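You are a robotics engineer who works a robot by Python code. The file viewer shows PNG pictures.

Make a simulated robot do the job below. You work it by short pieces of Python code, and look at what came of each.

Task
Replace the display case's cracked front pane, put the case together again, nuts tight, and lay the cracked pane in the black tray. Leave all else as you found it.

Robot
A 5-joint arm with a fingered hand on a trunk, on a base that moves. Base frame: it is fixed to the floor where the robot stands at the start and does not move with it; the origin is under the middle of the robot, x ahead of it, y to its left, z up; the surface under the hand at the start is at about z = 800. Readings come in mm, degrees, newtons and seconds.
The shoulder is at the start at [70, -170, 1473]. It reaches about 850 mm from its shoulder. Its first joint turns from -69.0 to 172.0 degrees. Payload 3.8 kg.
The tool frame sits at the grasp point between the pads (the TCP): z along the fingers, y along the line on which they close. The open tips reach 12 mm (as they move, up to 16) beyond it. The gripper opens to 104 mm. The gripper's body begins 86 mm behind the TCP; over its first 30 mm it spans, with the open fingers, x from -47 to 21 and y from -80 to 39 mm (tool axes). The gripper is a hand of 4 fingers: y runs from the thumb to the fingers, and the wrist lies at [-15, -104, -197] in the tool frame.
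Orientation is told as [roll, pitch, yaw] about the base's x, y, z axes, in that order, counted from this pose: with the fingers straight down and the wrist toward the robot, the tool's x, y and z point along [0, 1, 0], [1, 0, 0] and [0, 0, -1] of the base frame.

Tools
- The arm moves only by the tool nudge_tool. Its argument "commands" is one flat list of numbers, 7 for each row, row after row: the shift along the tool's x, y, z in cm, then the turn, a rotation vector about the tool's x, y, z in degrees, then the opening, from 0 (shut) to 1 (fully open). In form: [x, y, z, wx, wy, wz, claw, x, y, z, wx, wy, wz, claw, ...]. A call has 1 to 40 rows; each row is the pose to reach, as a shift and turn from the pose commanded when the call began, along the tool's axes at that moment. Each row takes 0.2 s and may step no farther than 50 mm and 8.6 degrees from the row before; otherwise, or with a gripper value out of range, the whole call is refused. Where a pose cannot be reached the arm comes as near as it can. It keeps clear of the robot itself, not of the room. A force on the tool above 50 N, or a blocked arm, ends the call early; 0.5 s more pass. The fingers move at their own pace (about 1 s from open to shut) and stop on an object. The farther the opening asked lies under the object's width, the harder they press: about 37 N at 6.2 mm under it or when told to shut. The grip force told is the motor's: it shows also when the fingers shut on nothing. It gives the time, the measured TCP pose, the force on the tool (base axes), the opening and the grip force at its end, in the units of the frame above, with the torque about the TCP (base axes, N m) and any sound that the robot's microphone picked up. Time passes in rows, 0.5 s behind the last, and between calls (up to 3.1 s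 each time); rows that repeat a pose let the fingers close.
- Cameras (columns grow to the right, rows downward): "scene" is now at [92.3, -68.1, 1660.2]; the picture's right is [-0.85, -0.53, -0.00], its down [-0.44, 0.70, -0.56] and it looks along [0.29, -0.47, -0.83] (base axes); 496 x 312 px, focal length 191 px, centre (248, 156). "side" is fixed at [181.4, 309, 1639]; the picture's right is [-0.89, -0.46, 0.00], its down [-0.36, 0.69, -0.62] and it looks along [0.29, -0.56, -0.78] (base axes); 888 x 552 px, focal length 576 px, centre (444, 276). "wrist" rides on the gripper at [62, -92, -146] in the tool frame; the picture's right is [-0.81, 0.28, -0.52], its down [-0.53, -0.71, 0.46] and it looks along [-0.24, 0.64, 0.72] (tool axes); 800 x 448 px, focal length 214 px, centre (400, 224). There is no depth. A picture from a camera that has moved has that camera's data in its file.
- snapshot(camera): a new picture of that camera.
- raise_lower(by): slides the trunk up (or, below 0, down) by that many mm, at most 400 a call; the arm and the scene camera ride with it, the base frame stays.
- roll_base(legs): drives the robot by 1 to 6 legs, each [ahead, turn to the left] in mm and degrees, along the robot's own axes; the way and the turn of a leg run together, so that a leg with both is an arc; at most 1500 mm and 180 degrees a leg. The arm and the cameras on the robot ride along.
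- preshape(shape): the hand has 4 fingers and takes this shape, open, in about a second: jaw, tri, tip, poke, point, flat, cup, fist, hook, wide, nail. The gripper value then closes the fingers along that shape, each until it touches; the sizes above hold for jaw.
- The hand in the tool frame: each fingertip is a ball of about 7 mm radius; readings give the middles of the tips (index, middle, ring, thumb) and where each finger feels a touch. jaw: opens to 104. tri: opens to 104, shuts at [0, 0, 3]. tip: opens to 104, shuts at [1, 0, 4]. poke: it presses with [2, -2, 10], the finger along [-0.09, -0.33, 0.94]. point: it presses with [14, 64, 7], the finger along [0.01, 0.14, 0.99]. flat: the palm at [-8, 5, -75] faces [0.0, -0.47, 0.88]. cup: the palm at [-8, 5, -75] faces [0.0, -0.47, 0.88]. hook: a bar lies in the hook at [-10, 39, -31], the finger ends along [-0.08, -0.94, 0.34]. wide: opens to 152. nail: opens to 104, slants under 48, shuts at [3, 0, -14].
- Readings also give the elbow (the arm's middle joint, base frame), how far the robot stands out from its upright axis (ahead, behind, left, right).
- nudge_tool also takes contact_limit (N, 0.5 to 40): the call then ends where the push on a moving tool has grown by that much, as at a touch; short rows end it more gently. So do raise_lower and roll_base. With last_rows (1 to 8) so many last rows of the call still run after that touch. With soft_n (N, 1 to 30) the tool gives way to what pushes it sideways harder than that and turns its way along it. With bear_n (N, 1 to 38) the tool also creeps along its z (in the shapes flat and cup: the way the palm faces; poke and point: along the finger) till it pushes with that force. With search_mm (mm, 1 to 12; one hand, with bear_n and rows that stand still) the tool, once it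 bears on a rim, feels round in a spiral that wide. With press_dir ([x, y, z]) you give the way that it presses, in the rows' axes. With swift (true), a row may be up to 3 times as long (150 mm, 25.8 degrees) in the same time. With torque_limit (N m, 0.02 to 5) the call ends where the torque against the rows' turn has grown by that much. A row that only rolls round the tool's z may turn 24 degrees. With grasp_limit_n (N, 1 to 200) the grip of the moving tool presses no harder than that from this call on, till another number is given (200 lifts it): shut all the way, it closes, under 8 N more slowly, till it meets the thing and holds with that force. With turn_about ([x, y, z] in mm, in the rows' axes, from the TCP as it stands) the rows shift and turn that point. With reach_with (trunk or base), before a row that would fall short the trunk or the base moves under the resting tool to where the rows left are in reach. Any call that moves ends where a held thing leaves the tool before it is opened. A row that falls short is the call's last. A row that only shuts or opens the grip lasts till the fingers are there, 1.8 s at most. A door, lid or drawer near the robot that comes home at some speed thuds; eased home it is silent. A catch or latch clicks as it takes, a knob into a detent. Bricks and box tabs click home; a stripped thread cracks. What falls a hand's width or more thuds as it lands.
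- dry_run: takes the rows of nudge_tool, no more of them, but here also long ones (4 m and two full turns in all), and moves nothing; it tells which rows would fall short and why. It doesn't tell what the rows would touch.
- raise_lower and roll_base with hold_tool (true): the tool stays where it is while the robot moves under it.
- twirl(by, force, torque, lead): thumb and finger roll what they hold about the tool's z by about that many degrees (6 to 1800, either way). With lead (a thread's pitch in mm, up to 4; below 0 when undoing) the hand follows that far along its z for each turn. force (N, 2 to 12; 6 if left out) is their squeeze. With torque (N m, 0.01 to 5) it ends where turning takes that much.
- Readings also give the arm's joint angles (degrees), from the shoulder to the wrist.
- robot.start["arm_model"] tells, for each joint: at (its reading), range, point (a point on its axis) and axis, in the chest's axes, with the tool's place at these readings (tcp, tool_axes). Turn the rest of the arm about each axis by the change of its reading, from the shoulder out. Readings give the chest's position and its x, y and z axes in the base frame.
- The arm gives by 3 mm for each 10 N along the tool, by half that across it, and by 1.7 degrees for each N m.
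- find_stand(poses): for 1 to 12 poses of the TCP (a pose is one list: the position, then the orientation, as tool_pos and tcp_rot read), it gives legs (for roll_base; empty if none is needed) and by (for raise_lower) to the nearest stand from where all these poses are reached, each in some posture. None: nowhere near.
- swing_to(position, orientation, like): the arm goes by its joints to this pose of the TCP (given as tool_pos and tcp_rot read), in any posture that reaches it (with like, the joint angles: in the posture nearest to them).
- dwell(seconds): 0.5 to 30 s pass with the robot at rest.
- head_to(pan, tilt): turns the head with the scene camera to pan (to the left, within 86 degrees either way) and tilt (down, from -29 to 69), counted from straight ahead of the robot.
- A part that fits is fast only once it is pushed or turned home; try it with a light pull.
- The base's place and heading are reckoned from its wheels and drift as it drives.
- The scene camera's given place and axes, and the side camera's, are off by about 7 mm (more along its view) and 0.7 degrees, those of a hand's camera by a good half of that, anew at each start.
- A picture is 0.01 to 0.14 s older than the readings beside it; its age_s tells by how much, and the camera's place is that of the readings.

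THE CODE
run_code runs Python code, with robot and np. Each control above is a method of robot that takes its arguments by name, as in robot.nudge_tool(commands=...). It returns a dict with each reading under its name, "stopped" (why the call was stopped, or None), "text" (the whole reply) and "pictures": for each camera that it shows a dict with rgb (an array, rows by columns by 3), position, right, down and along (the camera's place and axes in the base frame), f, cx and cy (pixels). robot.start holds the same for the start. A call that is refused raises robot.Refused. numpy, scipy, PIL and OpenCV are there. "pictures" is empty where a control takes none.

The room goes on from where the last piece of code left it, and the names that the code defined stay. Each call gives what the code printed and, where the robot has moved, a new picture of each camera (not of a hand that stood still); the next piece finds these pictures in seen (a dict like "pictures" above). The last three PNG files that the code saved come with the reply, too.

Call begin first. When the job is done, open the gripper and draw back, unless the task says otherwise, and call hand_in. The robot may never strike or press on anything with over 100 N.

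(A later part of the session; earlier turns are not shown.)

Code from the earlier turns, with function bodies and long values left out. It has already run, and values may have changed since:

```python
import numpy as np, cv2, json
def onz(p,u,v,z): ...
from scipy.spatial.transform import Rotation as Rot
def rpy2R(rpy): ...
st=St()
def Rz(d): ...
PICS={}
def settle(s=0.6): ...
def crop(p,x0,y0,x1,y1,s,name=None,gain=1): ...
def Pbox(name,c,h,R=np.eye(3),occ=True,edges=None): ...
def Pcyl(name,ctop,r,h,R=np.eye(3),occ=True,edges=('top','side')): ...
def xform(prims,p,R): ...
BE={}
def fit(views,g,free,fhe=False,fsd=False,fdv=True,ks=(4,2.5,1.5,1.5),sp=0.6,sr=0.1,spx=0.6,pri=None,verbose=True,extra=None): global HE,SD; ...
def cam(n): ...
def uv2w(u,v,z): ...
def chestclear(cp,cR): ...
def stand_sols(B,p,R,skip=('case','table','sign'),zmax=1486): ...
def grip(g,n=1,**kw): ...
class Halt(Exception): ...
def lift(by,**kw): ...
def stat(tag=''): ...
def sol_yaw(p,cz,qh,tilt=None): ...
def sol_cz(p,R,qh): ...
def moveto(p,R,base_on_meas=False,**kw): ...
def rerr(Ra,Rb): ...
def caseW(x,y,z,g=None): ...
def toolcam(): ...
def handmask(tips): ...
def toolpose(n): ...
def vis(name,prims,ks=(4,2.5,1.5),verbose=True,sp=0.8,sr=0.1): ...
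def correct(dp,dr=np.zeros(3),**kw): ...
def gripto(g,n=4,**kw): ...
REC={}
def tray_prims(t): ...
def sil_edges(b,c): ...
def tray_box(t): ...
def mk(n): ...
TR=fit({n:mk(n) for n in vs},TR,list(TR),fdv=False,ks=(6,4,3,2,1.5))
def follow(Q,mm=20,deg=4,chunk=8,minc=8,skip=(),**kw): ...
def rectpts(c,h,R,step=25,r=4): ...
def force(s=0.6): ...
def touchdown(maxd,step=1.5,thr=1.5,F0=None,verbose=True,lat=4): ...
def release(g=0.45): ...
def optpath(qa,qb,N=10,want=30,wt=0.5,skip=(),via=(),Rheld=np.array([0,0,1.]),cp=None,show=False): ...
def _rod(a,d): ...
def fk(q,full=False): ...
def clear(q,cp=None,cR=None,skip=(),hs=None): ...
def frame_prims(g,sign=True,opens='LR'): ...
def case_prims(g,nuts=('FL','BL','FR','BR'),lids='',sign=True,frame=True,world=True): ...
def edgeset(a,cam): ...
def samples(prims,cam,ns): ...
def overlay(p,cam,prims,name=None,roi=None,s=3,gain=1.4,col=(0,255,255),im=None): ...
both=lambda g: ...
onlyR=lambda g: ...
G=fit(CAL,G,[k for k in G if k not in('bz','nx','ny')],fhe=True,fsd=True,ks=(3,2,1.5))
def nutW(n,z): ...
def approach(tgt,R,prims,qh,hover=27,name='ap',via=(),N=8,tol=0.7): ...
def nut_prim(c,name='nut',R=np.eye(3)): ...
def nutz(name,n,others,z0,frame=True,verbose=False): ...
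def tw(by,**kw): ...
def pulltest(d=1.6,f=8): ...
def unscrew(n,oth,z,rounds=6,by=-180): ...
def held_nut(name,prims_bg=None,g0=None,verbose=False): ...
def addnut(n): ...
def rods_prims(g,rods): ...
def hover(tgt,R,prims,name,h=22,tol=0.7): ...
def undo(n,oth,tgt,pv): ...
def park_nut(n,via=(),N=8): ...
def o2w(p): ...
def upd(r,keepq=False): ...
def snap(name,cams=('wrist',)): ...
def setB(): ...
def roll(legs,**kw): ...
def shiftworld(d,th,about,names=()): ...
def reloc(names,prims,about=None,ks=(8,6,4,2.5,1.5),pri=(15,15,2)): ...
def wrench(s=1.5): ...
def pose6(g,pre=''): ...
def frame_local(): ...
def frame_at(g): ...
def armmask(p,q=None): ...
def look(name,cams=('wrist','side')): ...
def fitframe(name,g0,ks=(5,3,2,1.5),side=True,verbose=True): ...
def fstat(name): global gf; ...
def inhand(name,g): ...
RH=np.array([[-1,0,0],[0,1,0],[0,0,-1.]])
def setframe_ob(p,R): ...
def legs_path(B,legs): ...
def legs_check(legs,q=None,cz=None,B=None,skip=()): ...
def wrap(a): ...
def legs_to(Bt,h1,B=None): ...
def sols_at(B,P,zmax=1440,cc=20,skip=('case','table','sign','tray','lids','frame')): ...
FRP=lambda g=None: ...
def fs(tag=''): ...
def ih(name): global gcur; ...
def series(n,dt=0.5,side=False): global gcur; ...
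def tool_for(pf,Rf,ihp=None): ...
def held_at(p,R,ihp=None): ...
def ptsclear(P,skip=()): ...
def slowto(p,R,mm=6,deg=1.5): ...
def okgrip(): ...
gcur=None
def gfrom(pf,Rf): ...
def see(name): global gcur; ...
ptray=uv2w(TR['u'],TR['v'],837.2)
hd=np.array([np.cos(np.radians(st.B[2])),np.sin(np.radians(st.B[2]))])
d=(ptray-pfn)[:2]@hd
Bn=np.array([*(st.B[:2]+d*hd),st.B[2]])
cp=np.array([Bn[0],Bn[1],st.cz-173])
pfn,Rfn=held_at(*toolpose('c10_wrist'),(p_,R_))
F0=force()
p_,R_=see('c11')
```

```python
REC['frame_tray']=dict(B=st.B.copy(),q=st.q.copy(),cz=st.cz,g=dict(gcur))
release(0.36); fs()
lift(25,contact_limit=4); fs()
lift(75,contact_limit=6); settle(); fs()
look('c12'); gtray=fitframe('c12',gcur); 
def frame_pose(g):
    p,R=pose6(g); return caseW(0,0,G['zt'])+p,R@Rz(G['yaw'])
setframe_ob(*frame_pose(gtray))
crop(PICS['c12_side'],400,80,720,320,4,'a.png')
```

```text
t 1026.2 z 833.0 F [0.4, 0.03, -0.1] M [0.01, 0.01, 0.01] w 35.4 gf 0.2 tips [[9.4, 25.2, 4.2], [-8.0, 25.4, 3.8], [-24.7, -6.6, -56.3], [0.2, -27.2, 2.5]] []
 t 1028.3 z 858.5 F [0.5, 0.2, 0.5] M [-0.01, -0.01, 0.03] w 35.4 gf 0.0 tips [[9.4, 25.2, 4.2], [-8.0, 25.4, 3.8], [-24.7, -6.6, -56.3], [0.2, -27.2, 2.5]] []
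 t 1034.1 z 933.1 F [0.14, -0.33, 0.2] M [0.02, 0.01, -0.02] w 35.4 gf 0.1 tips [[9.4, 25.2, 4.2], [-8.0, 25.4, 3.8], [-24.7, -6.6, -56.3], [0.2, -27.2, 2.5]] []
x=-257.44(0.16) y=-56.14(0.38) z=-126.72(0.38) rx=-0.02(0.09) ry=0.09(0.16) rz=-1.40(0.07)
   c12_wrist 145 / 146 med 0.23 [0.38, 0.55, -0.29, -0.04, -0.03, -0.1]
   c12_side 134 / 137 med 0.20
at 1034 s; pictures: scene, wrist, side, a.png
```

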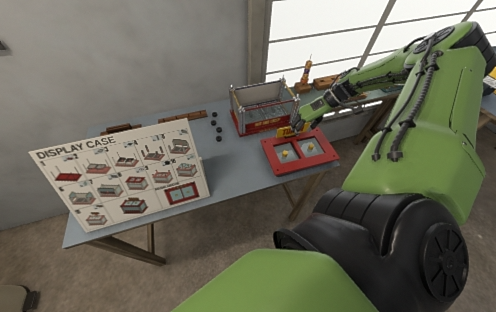

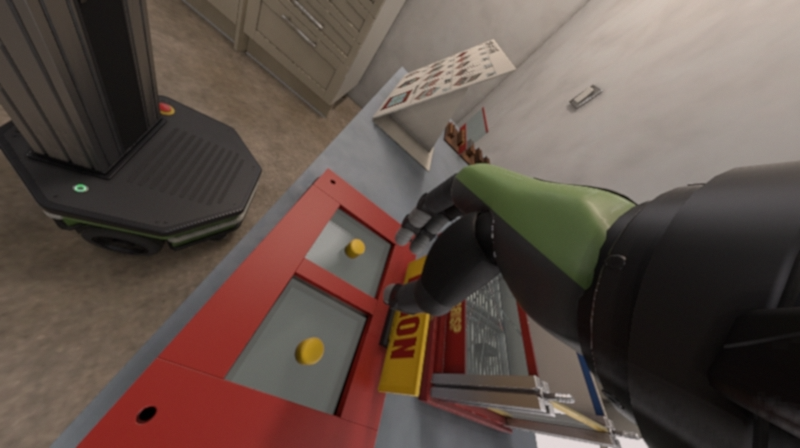

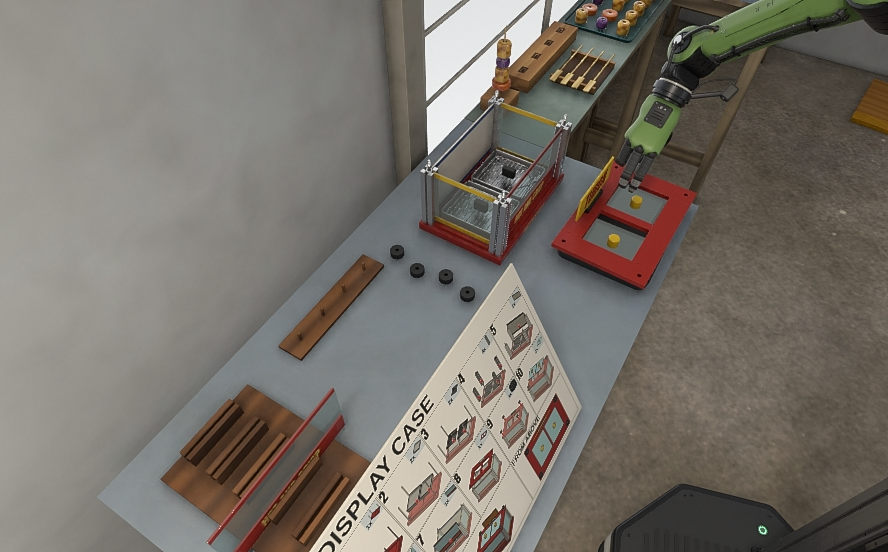

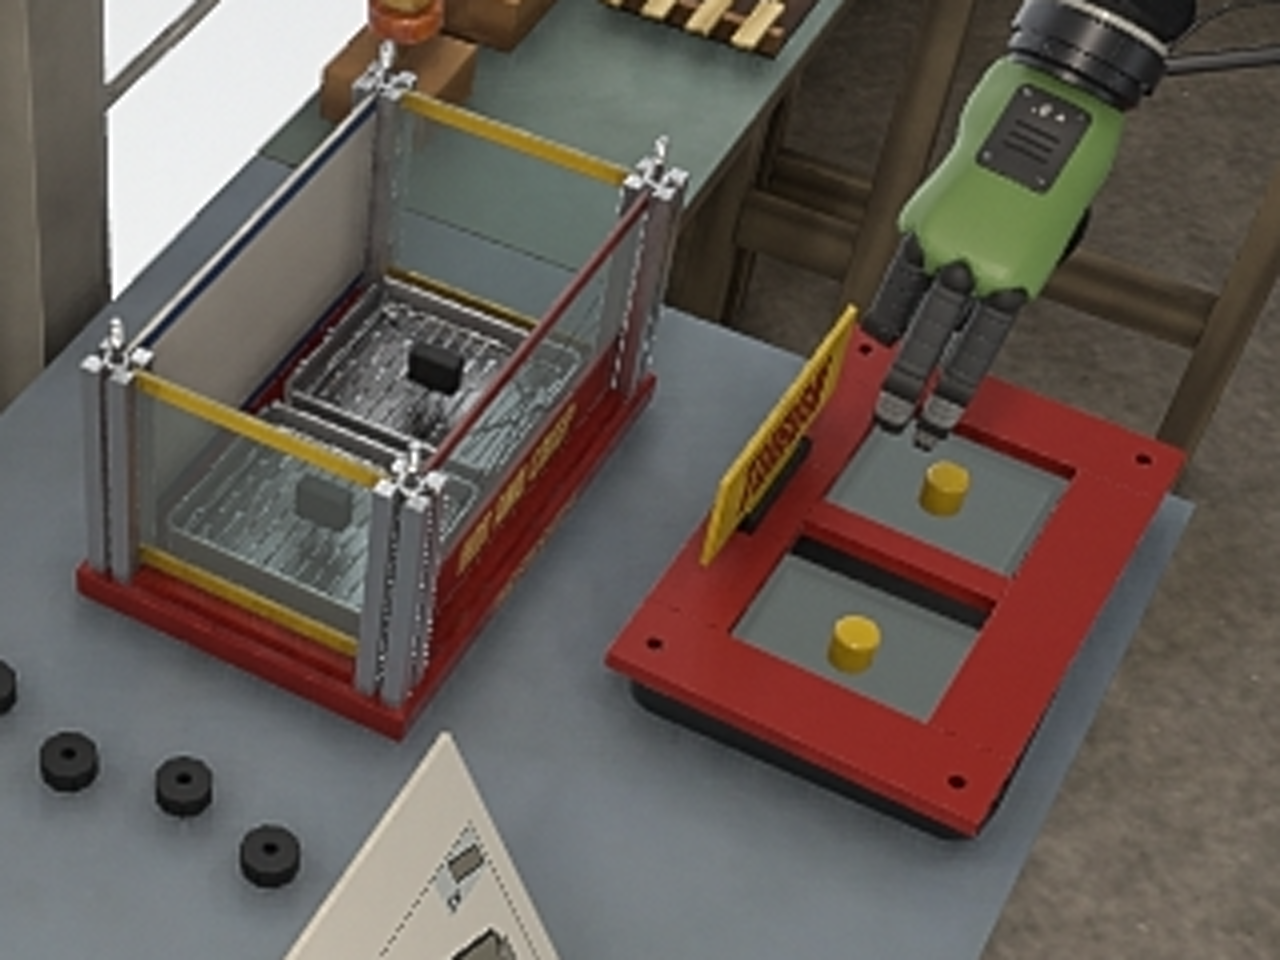

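```python
c=cam('c7_wrist'); 
def toC(X): return Rz(G['yaw']).T@(np.array(X)-[G['cx'],G['cy'],0])
for (u,v) in [(225,245),(300,243),(312,290),(238,293),(255,346),(335,345),(355,398),(272,400),(412,345),(487,343),(498,393),(430,393),(400,248),(450,247),(465,292)]:
    print(toC(onz(c,190+u/7,130+v/7,952)))
Rp=rpy2R([0,0,G['yaw']]); Pp=caseW(-75,0,938)
print('pane grasp',Pp)
for B in [st.B,(-200,-143,13.4),(-150,-130,13.4),(-100,-120,13.4),(-50,-108,13.4),(0,0,0),(-80,0,0),(-80,-100,0),(-150,-100,0),(-150,-200,0),(-80,-200,0),(-80,-300,0)]:
    print(np.round(B,0),stand_sols(np.array(B,float),Pp,Rp))
```

```text
[-86.29 134.   952.  ]
[-78.75 134.61 952.  ]
[-78.95 127.29 952.  ]
[-86.36 126.74 952.  ]
[-86.17 118.88 952.  ]
[-78.29 118.89 952.  ]
[-77.88 110.93 952.  ]
[-86.02 111.02 952.  ]
[-70.27 118.75 952.  ]
[-61.93 118.93 952.  ]
[-62.54 111.01 952.  ]
[-69.96 111.33 952.  ]
[-68.24 134.22 952.  ]
[-62.56 134.6  952.  ]
[-62.53 127.19 952.  ]
pane grasp [ 410.87 -491.2   938.  ]
[-268. -159.   13.] []
[-200. -143.   13.] [(1311, [-62, 127, 91, -14, 142], (104.25156426783413, 'frame', 'hand2'), 236)]
[-150. -130.   13.] [(1331, [-60, 117, 98, -20, 132], (104.24227879840859, 'frame', 'hand2'), 222)]
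[-100. -120.   13.] [(1354, [-57, 105, 103, -24, 120], (104.22924714230714, 'frame', 'hand2'), 204)]
[ -50. -108.   13.] [(1385, [-55, 91, 105, -26, 105], (104.21350275564245, 'frame', 'hand2'), 171)]
[0 0 0] [(1352, [-54, 100, 97, -9, 104], (104.20550459812054, 'frame', 'hand2'), 128)]
[-80   0   0] [(1294, [-54, 116, 90, -3, 120], (104.2252846081348, 'frame', 'hand2'), 171)]
[ -80 -100    0] [(1292, [-55, 126, 107, -20, 130], (104.20767876343857, 'frame', 'hand2'), 166)]
[-150 -100    0] [(1254, [-56, 138, 96, -9, 141], (104.22092912245078, 'frame', 'hand2'), 181)]
[-150 -200    0] []
[ -80 -200    0] []
[ -80 -300    0] []
at 1034 s; pictures: none, as the robot has not moved
```

```python
lift(130); settle()
print(legs_check([[125,0]])); roll([[125,0]])
Ph=caseW(-75,0,1010)
cz,q=sol_cz(Ph,Rp,[-60,117,98,-20,132]); print(cz,q,st.cz)
lift(max(0,cz+20-st.cz))
Q=optpath(st.q,q,N=8,want=40,wt=0.1,show=True)
```

```text
legs [[125, 0]] end [-146.5, -129.6, 13.4] arm 77 case hand2 base 245 chest 266
(77.49528927299787, 245, np.float64(265.70330779991787))
base [-147.41, -129.62, 13.51] odo [-150.9, -124.1, 13.1] clear 245
1404.8562007445018 [-59.58 116.15  98.08 -19.85 130.95] 1399.1
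path: rows 32 max tilt 6.2 clear 38.9 ('case', 'hand0') ends 101.1 38.9
   [-53.91 109.1   73.39  48.75  58.73] [ 371.88 -518.5  1077.7 ] [-3.5  -0.96 72.57] 89 case hand1
   [-53.55 109.19  77.04  39.34  69.37] [ 380.19 -512.82 1068.27] [-1.54  0.88 60.93] 78 case hand0
   [-53.44 109.47  80.64  29.7   79.83] [ 388.64 -507.87 1060.18] [-0.44  2.31 49.26] 69 case hand0
   [-53.73 110.08  84.19  19.88  90.17] [ 396.45 -503.7  1052.88] [ 0.02  3.25 37.72] 61 case hand1
   [-54.53 111.09  87.7    9.95 100.42] [ 402.91 -500.17 1046.02] [ 0.04  3.61 26.46] 54 case hand1
   [-55.83 112.51  91.18  -0.01 110.63] [ 407.52 -497.04 1039.51] [-0.16  3.27 15.66] 48 case hand0
   [-57.57 114.25  94.63  -9.94 120.81] [ 410.12 -494.12 1033.56] [-0.3   2.09  5.43] 42 case hand0
   [-59.58 116.15  98.08 -19.85 130.95] [ 410.97 -491.28 1028.89] [-0.01 -0.   -4.21] 39 case hand0
at 1040 s; pictures: scene, wrist, side
```

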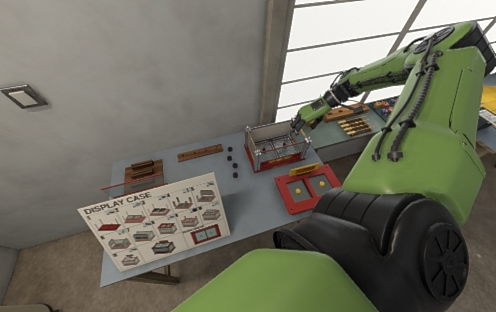

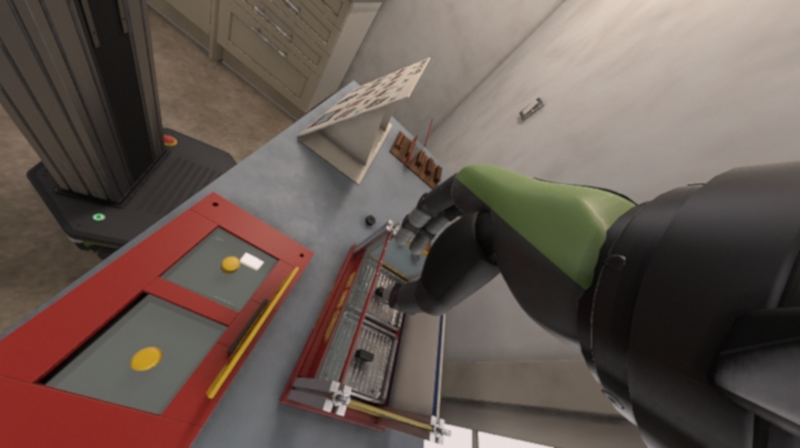

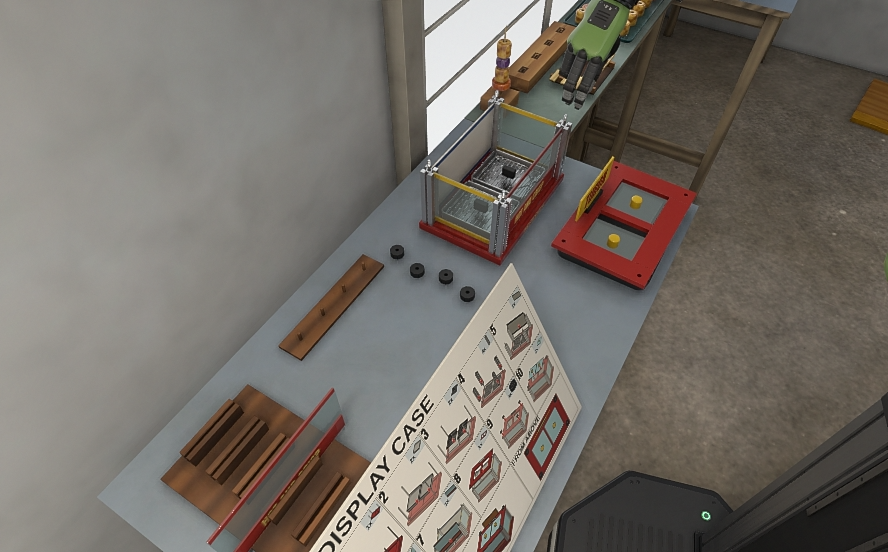

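```python
look('p0')
follow(Q[:3],minc=25); settle(); look('p1')
follow(Q[3:6],minc=25); settle(); look('p2')
follow(Q[6:],minc=25); settle(); look('p3')
lift(-30); settle(); look('p4'); stat()
crop(PICS['p4_wrist'],150,120,600,448,2.6,'a.png')
crop(PICS['p1_wrist'],200,150,560,448,3,'b.png')
```

```text
t 1050.8 pos [ 409.12 -491.35  999.8 ] rot [0.1, 0.1, -5.0] F [0.19, -0.25, -0.22] M [0.03, -0.01, 0.01] w 35.4 gf 0.1 | cmd [ 411.16 -491.06  999.5 ] [ 0.04 -0.09 -4.13] dq [-0.2   0.08 -0.04 -0.07  0.24] cz 1393.6/1394.2 []
at 1051 s; pictures: scene, wrist, side, a.png, b.png
```

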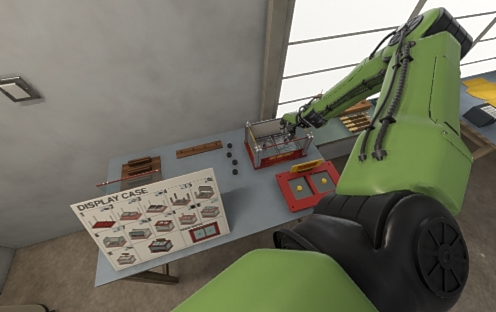

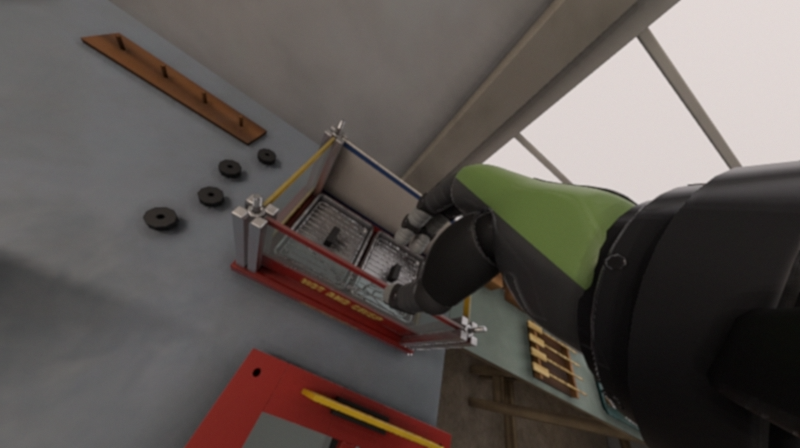

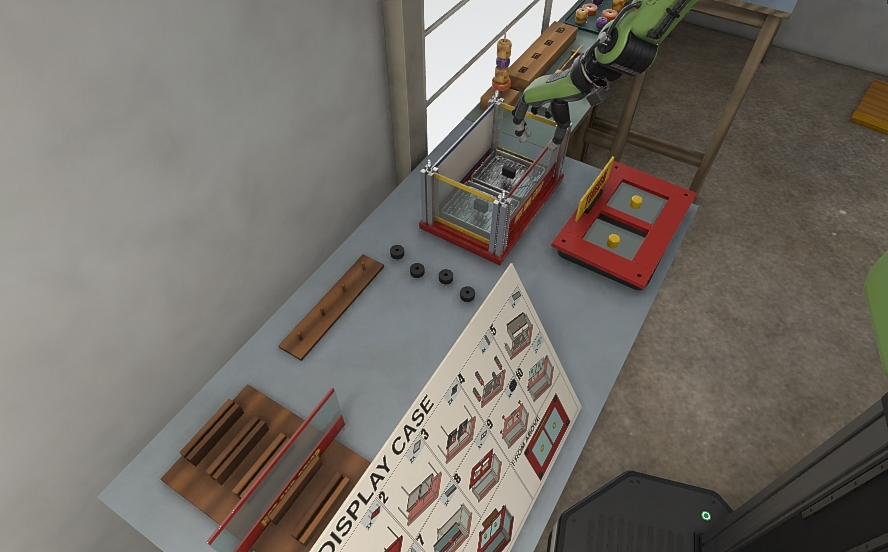

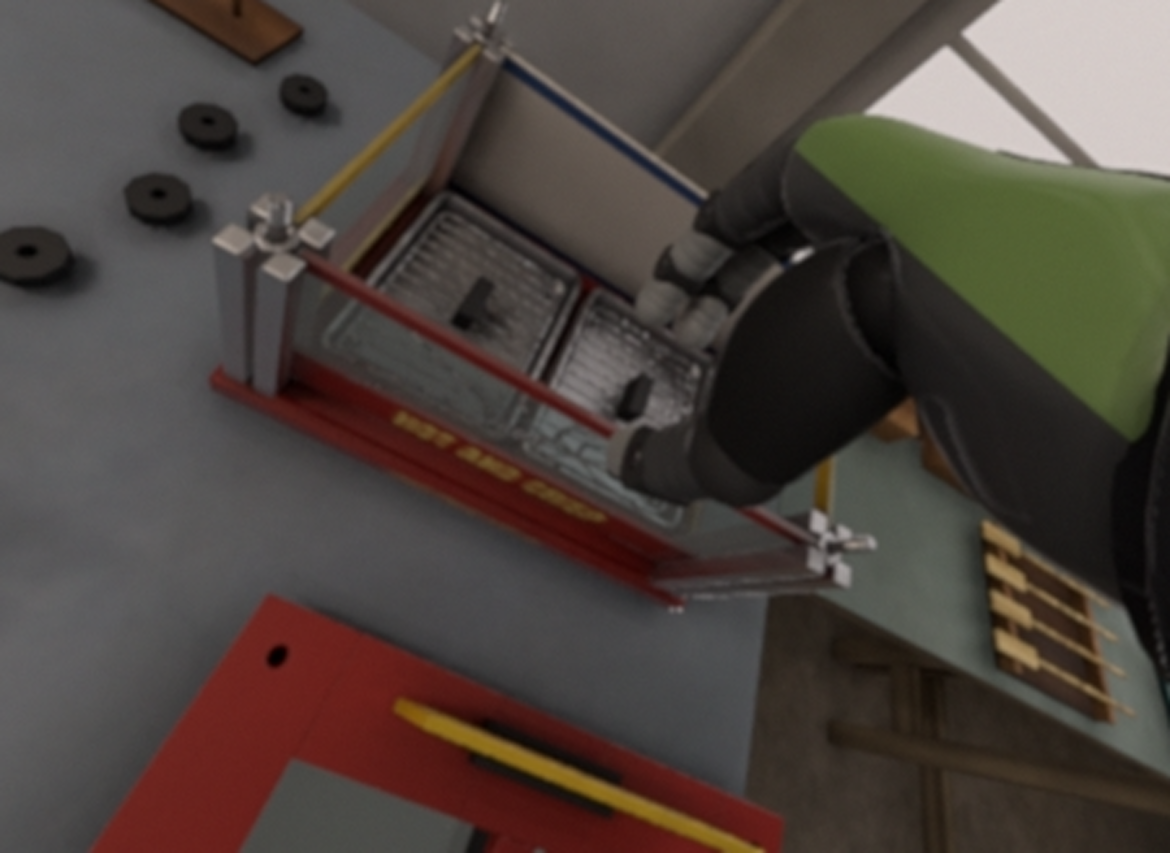

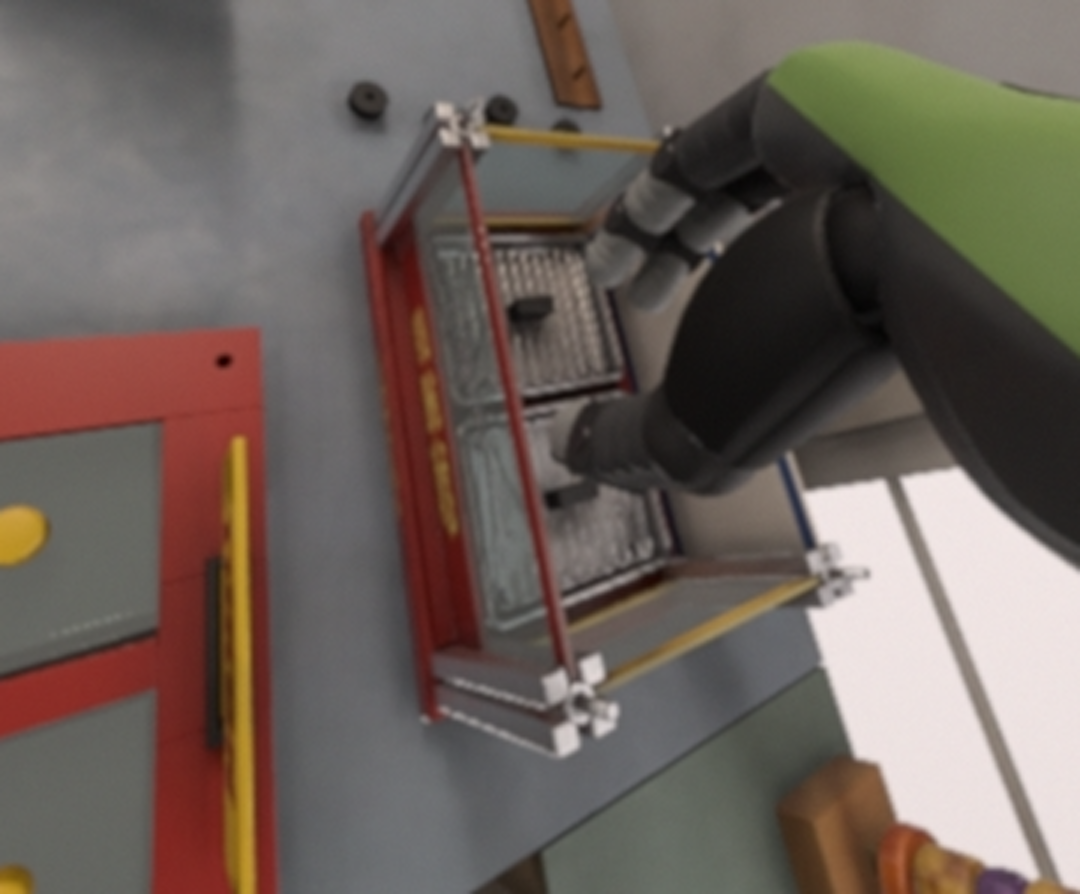

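```python
H0=dict(G); H0.update(pz=951.9,po=12.,pi=4.,px=-75.,pt=2.,ptop=949.,sh=6.,rz_=975.,gx=0.,gy=0.,gth=0.)
TOP=('FU','LU','RU','BU')
def open_prims(g,pane=True,world=True,rods=True):
    o=[Pbox('base',[0,0,(g['bz']+g['z0'])/2],[g['bhx'],g['bhy'],(g['bz']-g['z0'])/2],edges=('FD','LD','RD','BD'))]
    m=(g['po']+g['pi'])/2; h=(g['po']-g['pi'])/2; zc=(g['pz']+g['bz'])/2; hz=(g['pz']-g['bz'])/2
    for a in(-1,1):
        for b in(-1,1):
            for i in(-1,1):
                for j in(-1,1): o.append(Pbox(f'blk{a}{b}{i}{j}',[a*g['nx']+i*m,b*g['ny']+j*m,zc],[h,h,hz],edges=TOP))
            o.append(Pcyl(f'tube{a}{b}',[a*g['nx'],b*g['ny'],g['pz']-.2],6.5,hz*2,edges=()))
            o.append(Pcyl(f'rod{a}{b}',[a*g['nx'],b*g['ny'],g['rz_']],3,22,edges=()))
    o.append(Pbox('back',[g['nx'],0,zc-2],[2,116,hz-2],edges=()))
    if pane: o.append(Pbox('strip',[g['px'],0,g['ptop']-g['sh']/2],[g['pt'],112,g['sh']/2],edges='sil'))
    return xform(o,np.array([g['cx'],g['cy'],0]),Rz(g['yaw'])) if world else o
FT=lambda:frame_at(gtray)
ns_=['p0','p1','p2','p3','p4']
g=reloc([n+'_wrist' for n in ns_],open_prims(H0)+FT(),ks=(5,3,2,1.5))
overlay(PICS['p4_wrist'],cam('p4_wrist'),open_prims(H0)+FT(),'a.png',(200,110,500,400),4);
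```

```text
x=-0.18(0.25) y=0.74(0.29) th=0.22(0.05)
   p0_wrist 182 / 203 med 0.26 [-0.17, 0.57, -0.84, 0.03, -0.05, 0.05]
   p1_wrist 177 / 191 med 0.25 [0.44, 0.12, -0.11, -0.01, -0.05, 0.02]
   p2_wrist 152 / 167 med 0.17 [-0.28, -0.01, 0.41, 0.03, 0.08, -0.0]
   p3_wrist 121 / 133 med 0.27 [-0.45, -0.82, 0.02, -0.05, 0.08, -0.01]
   p4_wrist 104 / 126 med 0.26 [0.46, 0.14, -0.29, 0.01, -0.07, -0.04]
base now [-145.82, -127.93, 13.29]
at 1051 s; pictures: a.png
```

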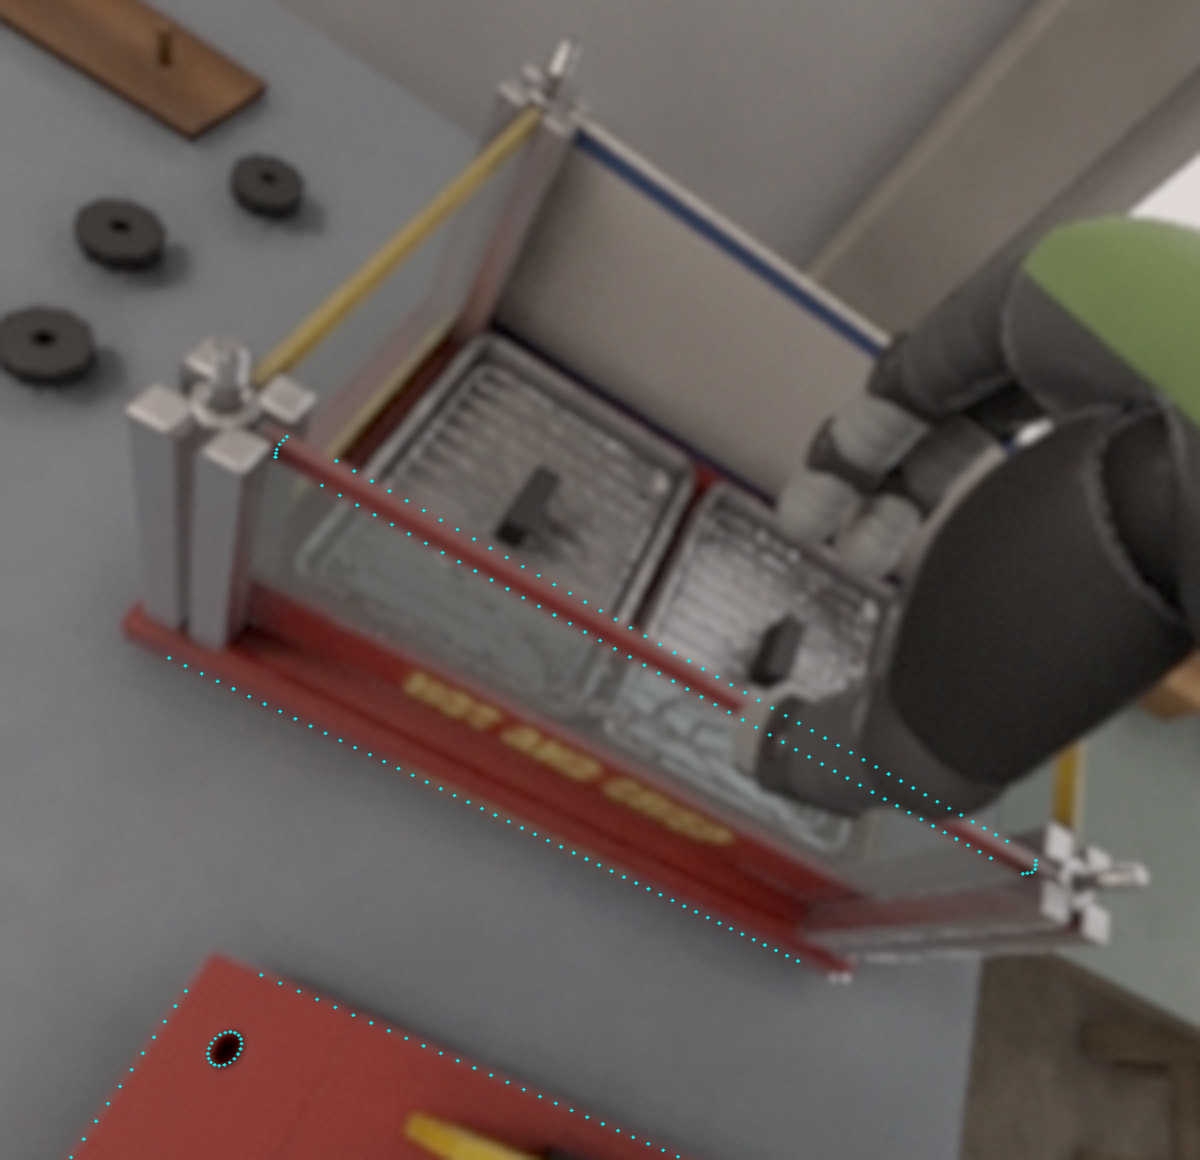

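```python
print(BE)
TOP=tuple(k for k in BE if k[1]=='T'); print(TOP)
views={n+'_wrist':(lambda g:open_prims(g)+FT()) for n in ns_}
for n in ('c7',): views[n+'_wrist']=lambda g:open_prims(g)+[dict(a,edges=()) for a in xform(frame_local(),*held_at(*toolpose('c7_wrist'),(np.array([12.24,-2.14,-2.58]),Rot.from_rotvec(np.radians([2.22,4.25,-1.45])).as_matrix()@RH)))]
views['c12_side']=lambda g:open_prims(g)+FT()
views['c12_wrist']=lambda g:open_prims(g)+FT()
H1=fit(views,H0,['cx','cy','yaw','pz','po','pi','px','pt','ptop','sh','nx','ny'],ks=(3,2,1.5,1.5),pri=dict(cx=1,cy=1,yaw=.3,pz=1,po=1,pi=1,px=2,pt=.5,ptop=3,sh=3,nx=.3,ny=.3))
overlay(PICS['p4_wrist'],cam('p4_wrist'),open_prims(H1)+FT(),'a.png',(200,110,500,400),4);
overlay(PICS['p1_wrist'],cam('p1_wrist'),open_prims(H1)+FT(),'b.png',(300,170,500,420),5);
```

```text
{'RD': (0, 1, -1, 2, -1), 'RT': (0, 1, -1, 2, 1), 'LD': (0, 1, 1, 2, -1), 'LT': (0, 1, 1, 2, 1), 'FD': (1, 0, -1, 2, -1), 'FT': (1, 0, -1, 2, 1), 'BD': (1, 0, 1, 2, -1), 'BT': (1, 0, 1, 2, 1), 'FR': (2, 0, -1, 1, -1), 'FL': (2, 0, -1, 1, 1), 'BR': (2, 0, 1, 1, -1), 'BL': (2, 0, 1, 1, 1)}
('RT', 'LT', 'FT', 'BT')
cx=485.22(0.12) cy=-496.71(0.13) yaw=-4.06(0.04) pz=950.97(0.21) po=12.33(0.08) pi=3.45(0.08) px=-76.34(0.25) pt=0.56(0.20) ptop=948.91(0.38) sh=7.70(0.45) nx=74.73(0.12) ny=124.83(0.13)
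   p0_wrist 204 / 228 med 0.24 [-0.16, 0.36, -1.08, 0.07, -0.03, 0.05]
   p1_wrist 188 / 213 med 0.17 [0.26, 0.19, -0.27, -0.01, -0.07, 0.03]
   p2_wrist 172 / 197 med 0.16 [-0.32, 0.13, 0.0, 0.03, 0.09, 0.04]
   p3_wrist 143 / 168 med 0.22 [-0.52, -0.88, -0.38, -0.02, 0.07, 0.0]
   p4_wrist 133 / 165 med 0.20 [0.46, 0.08, -1.09, 0.05, -0.06, -0.02]
   c7_wrist 25 / 28 med 0.28 [-0.88, 0.87, 0.44, 0.06, 0.03, 0.02]
   c12_side 182 / 196 med 0.18 
   c12_wrist 195 / 197 med 0.22 [0.34, 0.46, 0.02, -0.11, -0.08, -0.2]
at 1051 s; pictures: a.png, b.png
```

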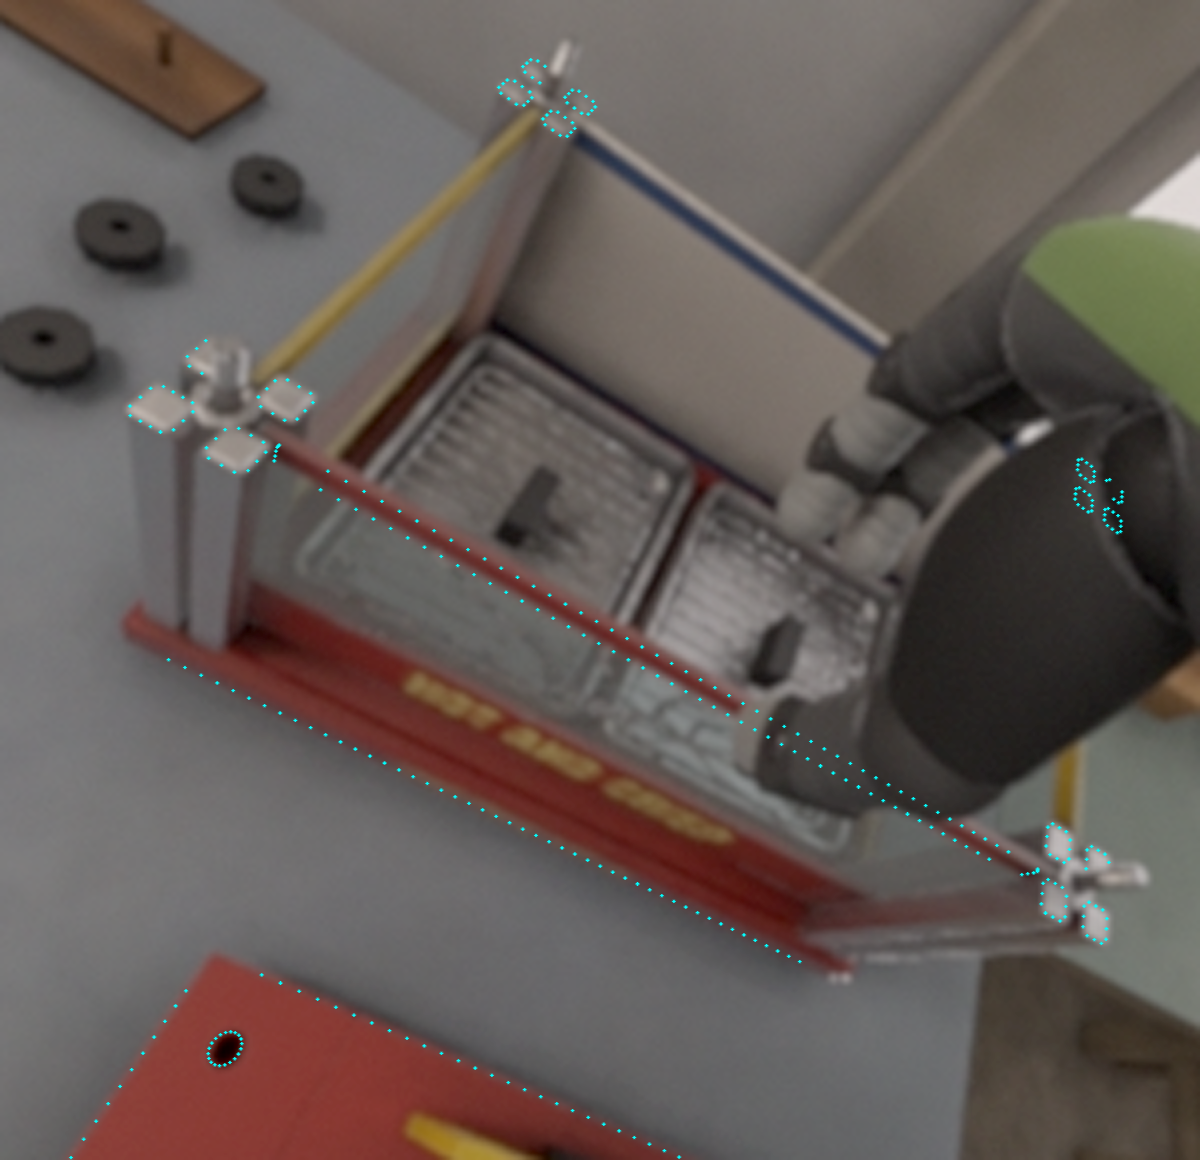

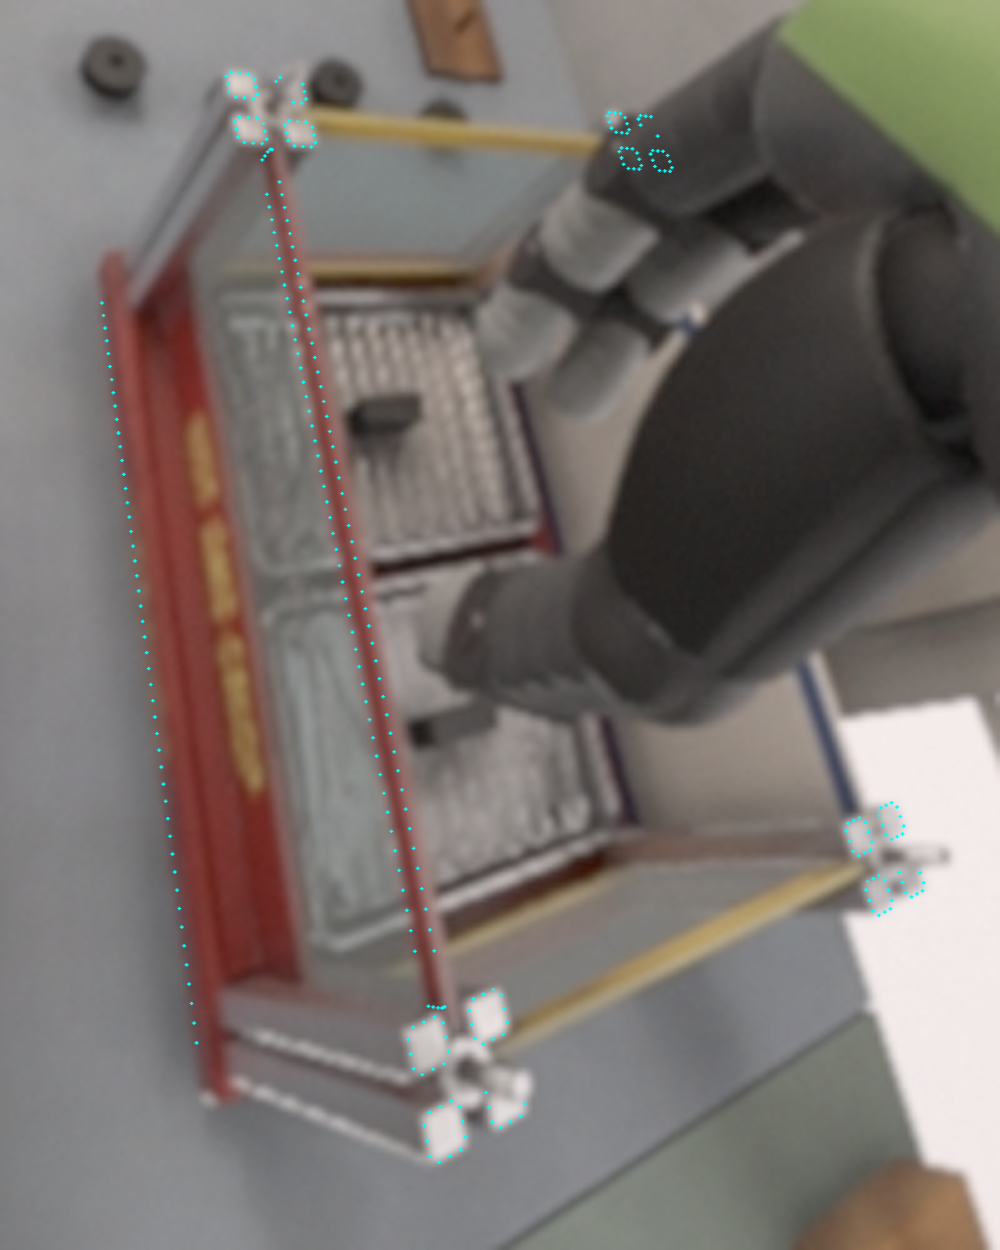

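```python
HC=dict(H1); HC.update(pt=2.,px=-75.3,sh=6.,nx=75.,ny=125.)
def cW(x,y,z): return np.array([HC['cx'],HC['cy'],0])+Rz(HC['yaw'])@[x,y,z]
OPEN=lambda pane=False:open_prims(HC,pane)+FT()
Rp=rpy2R([0,0,HC['yaw']])
tgt=cW(-75,0,936)
gripto(0.28,2)
pv,Rv=hover(tgt,Rp,OPEN(),'p5',h=32)
e=rerr(Rp,Rv); print(pv,e)
```

```text
err [  0.83   0.25 -31.38] [0.   0.08 0.5 ] med 0.18 n 120
err [ -0.85   0.18 -32.06] [-0.04  0.08  0.46] med 0.19 n 117
err [ -0.27   0.58 -31.58] [-0.    0.05  0.48] med 0.22 n 119
[ 410.68 -491.98  967.58] [-0.    0.05  0.48]
at 1056 s; pictures: scene, wrist, side
```

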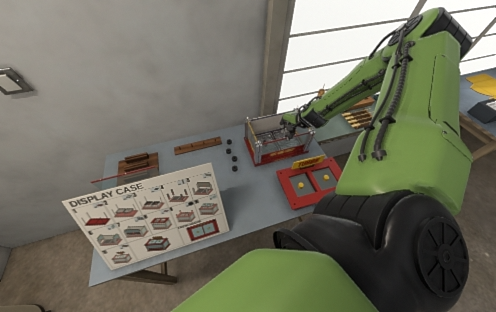

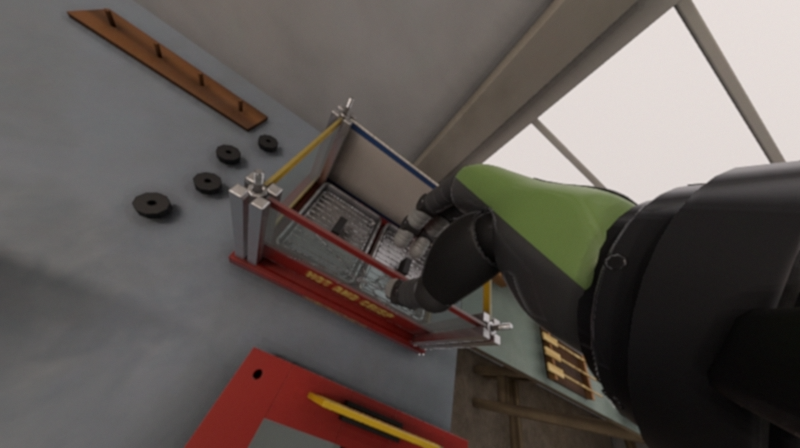

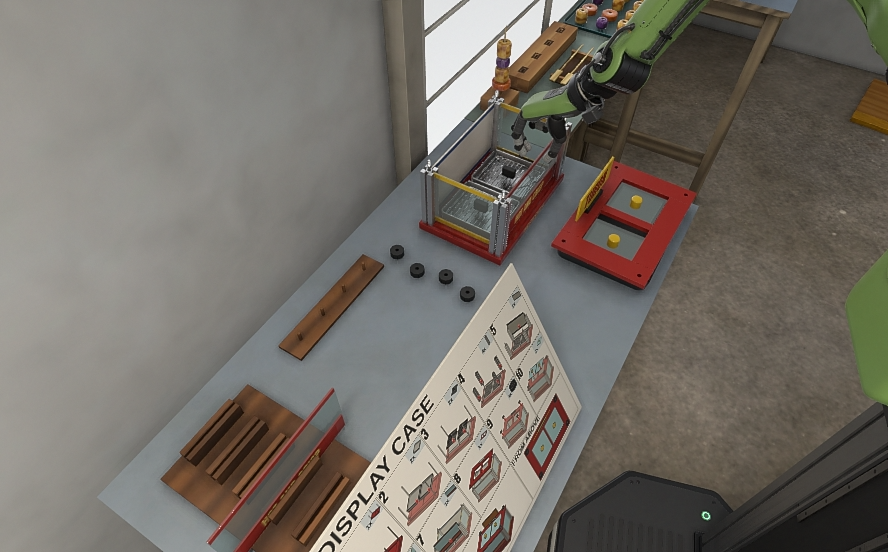

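```python
correct(np.zeros(3),[0,0,0.45]); 
lift(-31.5,contact_limit=3); settle(); F0=force(); fs()
pv,Rv=vis('p6',OPEN(),verbose=False); print(tgt-pv,rerr(Rp,Rv))
gripto(0.12,3,grasp_limit_n=8); fs()
grip(0,1,grasp_limit_n=8); fs(); upd(robot.dwell(seconds=1.5),True); fs()
REC['oldpane_grasp']=dict(B=st.B.copy(),q=st.q.copy(),cz=st.cz,pv=pv,Rv=Rv)
look('p7')
for i in range(3):
    lift(2); upd(robot.dwell(seconds=0.8),True); fs()
look('p8')
crop(PICS['p8_wrist'],200,130,560,400,3.3,'a.png')
```

```text
t 1060.7 z 935.5 F [-0.18, 0.01, -0.12] M [-0.02, -0.02, 0.03] w 31.2 gf 0.1 tips [[9.2, 22.6, 4.5], [-9.1, 21.4, 4.0], [-24.7, -6.6, -56.3], [-0.1, -22.9, 2.7]] []
[ 0.12  0.56 -0.55] [ 0.01  0.03 -0.01]
 t 1063.0 z 935.5 F [-0.05, -0.06, -0.06] M [-0.02, 0.0, 0.0] w 12.9 gf 0.1 tips [[9.4, 13.2, 4.1], [-9.1, 12.9, 3.7], [-24.7, -6.6, -56.3], [0.2, -12.5, 3.0]] []
 t 1064.1 z 935.3 F [0.15, -0.18, -0.03] M [-0.01, -0.01, -0.05] w 0.6 gf 8.1 tips [[8.4, 5.7, 3.6], [-9.3, 6.2, 3.2], [-24.8, -6.4, -57.7], [-0.2, -7.8, 3.1]] ['touch: [[8.0, 1.1, 4.2], [-8.7, 0.6, 2.8], -, [0.0, -2.1, 3.4]]']
 t 1065.6 z 935.4 F [0.18, -0.33, -0.22] M [0.0, 0.01, -0.05] w 0.0 gf 7.4 tips [[9.1, 6.3, 4.0], [-8.5, 6.1, 3.2], [-25.8, -5.1, -65.2], [-0.2, -7.8, 3.1]] ['touch: [[8.9, 0.9, 3.7], [-8.7, 1.6, 2.9], -, [0.1, -1.9, 3.0]]']
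 t 1067.1 z 938.0 F [0.22, -0.33, -0.85] M [-0.02, -0.01, -0.02] w 0.0 gf 8.3 tips [[9.1, 6.3, 4.0], [-8.5, 6.1, 3.2], [-25.8, -5.1, -65.2], [-0.2, -7.8, 3.1]] ['touch: [[9.8, 0.6, 3.6], [-7.5, 1.5, 2.7], -, [0.0, -2.0, 3.0]]']
 t 1068.5 z 939.6 F [0.2, -0.11, -0.69] M [-0.01, -0.02, 0.01] w 0.1 gf 8.0 tips [[9.1, 5.0, 4.1], [-9.3, 5.9, 2.9], [-24.3, -3.7, -66.7], [1.4, -8.0, 2.9]] ['touch: [[9.0, -0.2, 4.7], [-9.3, 0.5, 2.7], -, [1.1, -2.9, 3.0]]']
 t 1070.1 z 941.9 F [0.2, -0.21, -1.1] M [-0.02, 0.0, 0.0] w 0.1 gf 8.4 tips [[9.1, 5.0, 4.1], [-9.3, 5.9, 2.9], [-24.3, -3.7, -66.7], [1.4, -8.0, 2.9]] ['touch: [[9.1, 0.3, 3.5], [-9.0, 0.5, 3.1], -, [1.7, -3.4, 2.6]]']
at 1070 s; pictures: scene, wrist, side, a.png
```

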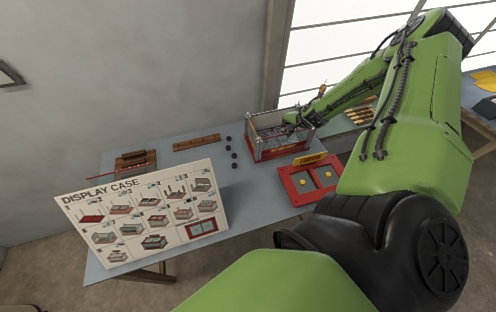

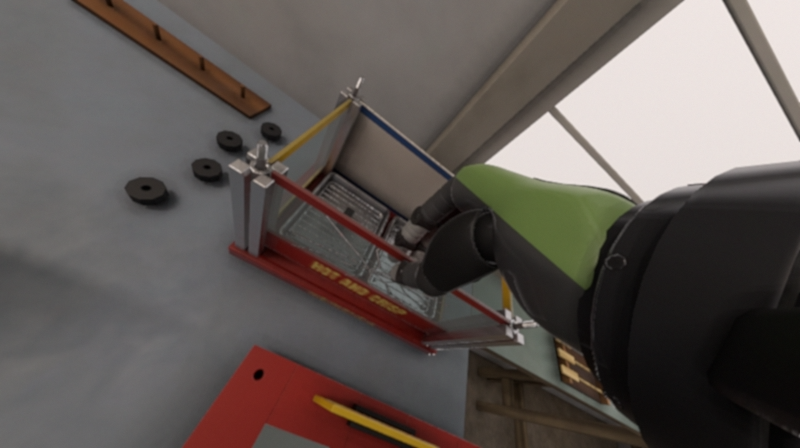

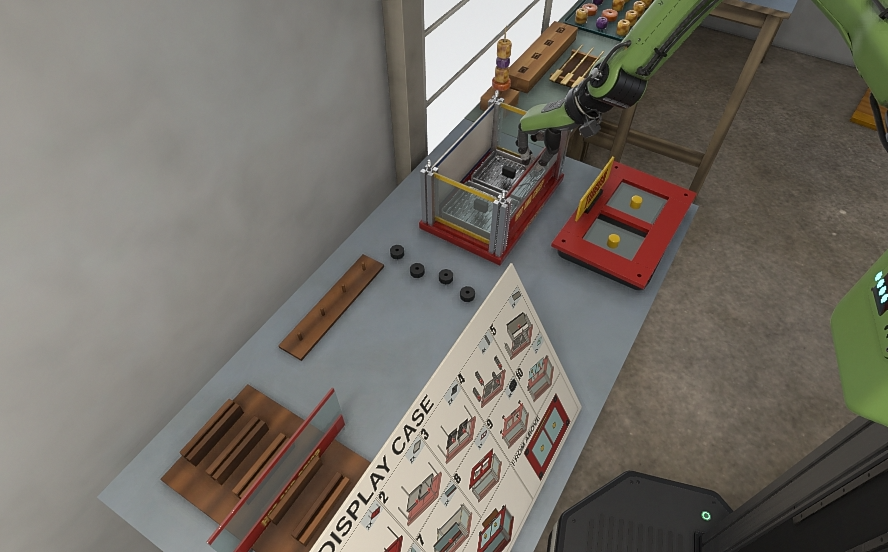

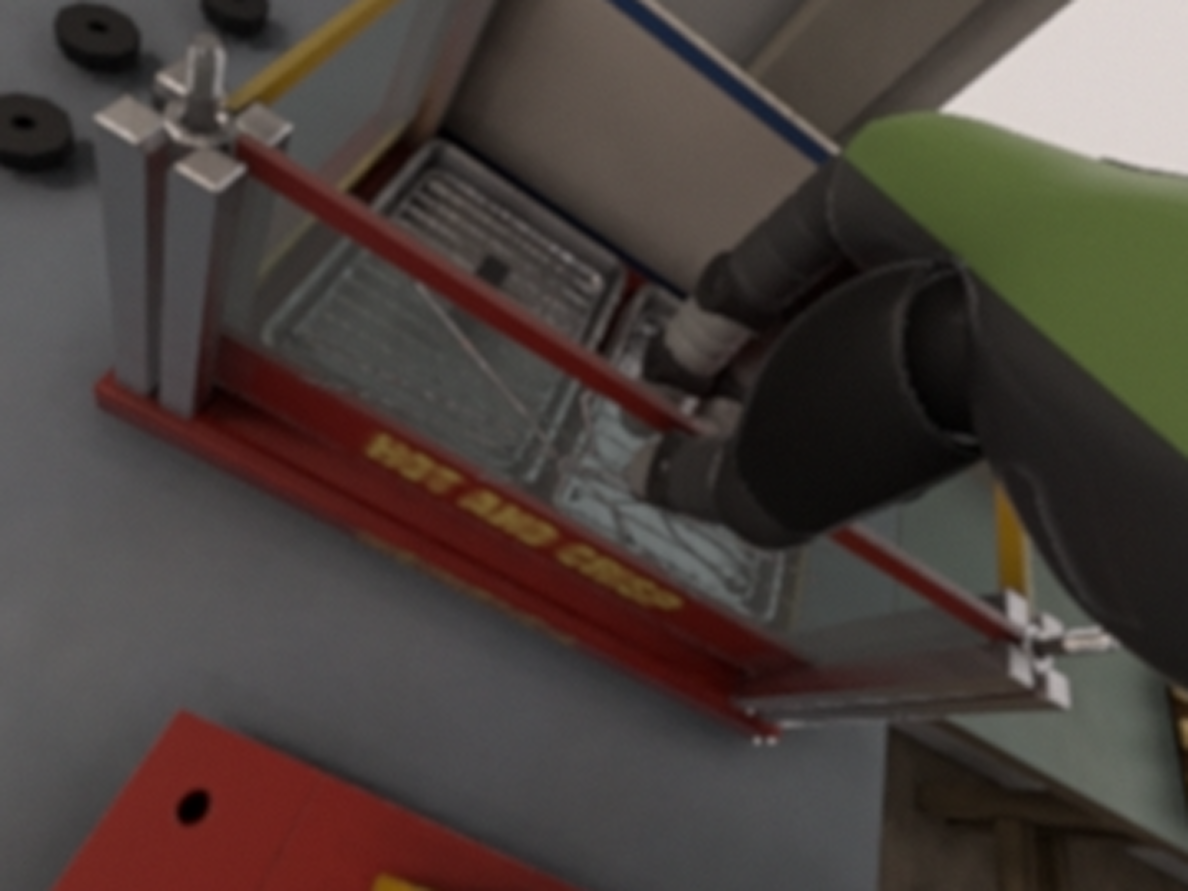

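```python
for i,s in enumerate((30,35,35)):
    r=lift(s,contact_limit=3); settle(); fs()
    if r['stopped']: raise Halt('stop')
    look('p9_%d'%i)
crop(PICS['p9_2_wrist'],200,130,560,420,3.3,'a.png')
crop(PICS['p9_2_side'],440,40,640,280,4,'b.png')
```

```text
t 1073.0 z 971.2 F [-0.09, -0.21, -0.72] M [-0.02, 0.02, -0.03] w 0.0 gf 8.2 tips [[7.8, 5.0, 3.7], [-9.2, 6.1, 3.9], [-24.3, -3.7, -66.7], [-0.2, -8.3, 3.7]] ['touch: [[8.7, 0.6, 3.3], [-9.4, 0.8, 3.9], -, [0.6, -1.9, 3.1]]']
 t 1076.4 z 1007.0 F [0.22, -0.12, -1.29] M [0.0, -0.03, -0.01] w 0.1 gf 8.5 tips [[8.6, 4.9, 4.7], [-9.2, 6.1, 3.9], [-24.3, -3.7, -66.7], [-0.2, -8.3, 3.7]] ['touch: [[9.0, 0.0, 4.4], [-9.0, 1.0, 4.4], -, [0.6, -2.0, 3.2]]']
 t 1079.9 z 1043.1 F [0.05, 0.05, -1.05] M [0.02, -0.02, 0.0] w 0.1 gf 7.7 tips [[8.6, 4.9, 4.7], [-9.2, 6.1, 3.9], [-24.3, -3.7, -66.7], [-0.2, -8.3, 3.7]] ['touch: [[9.0, -0.4, 3.9], [-8.8, 0.8, 3.7], -, [0.0, -1.7, 2.9]]']
at 1080 s; pictures: scene, wrist, side, a.png, b.png
```

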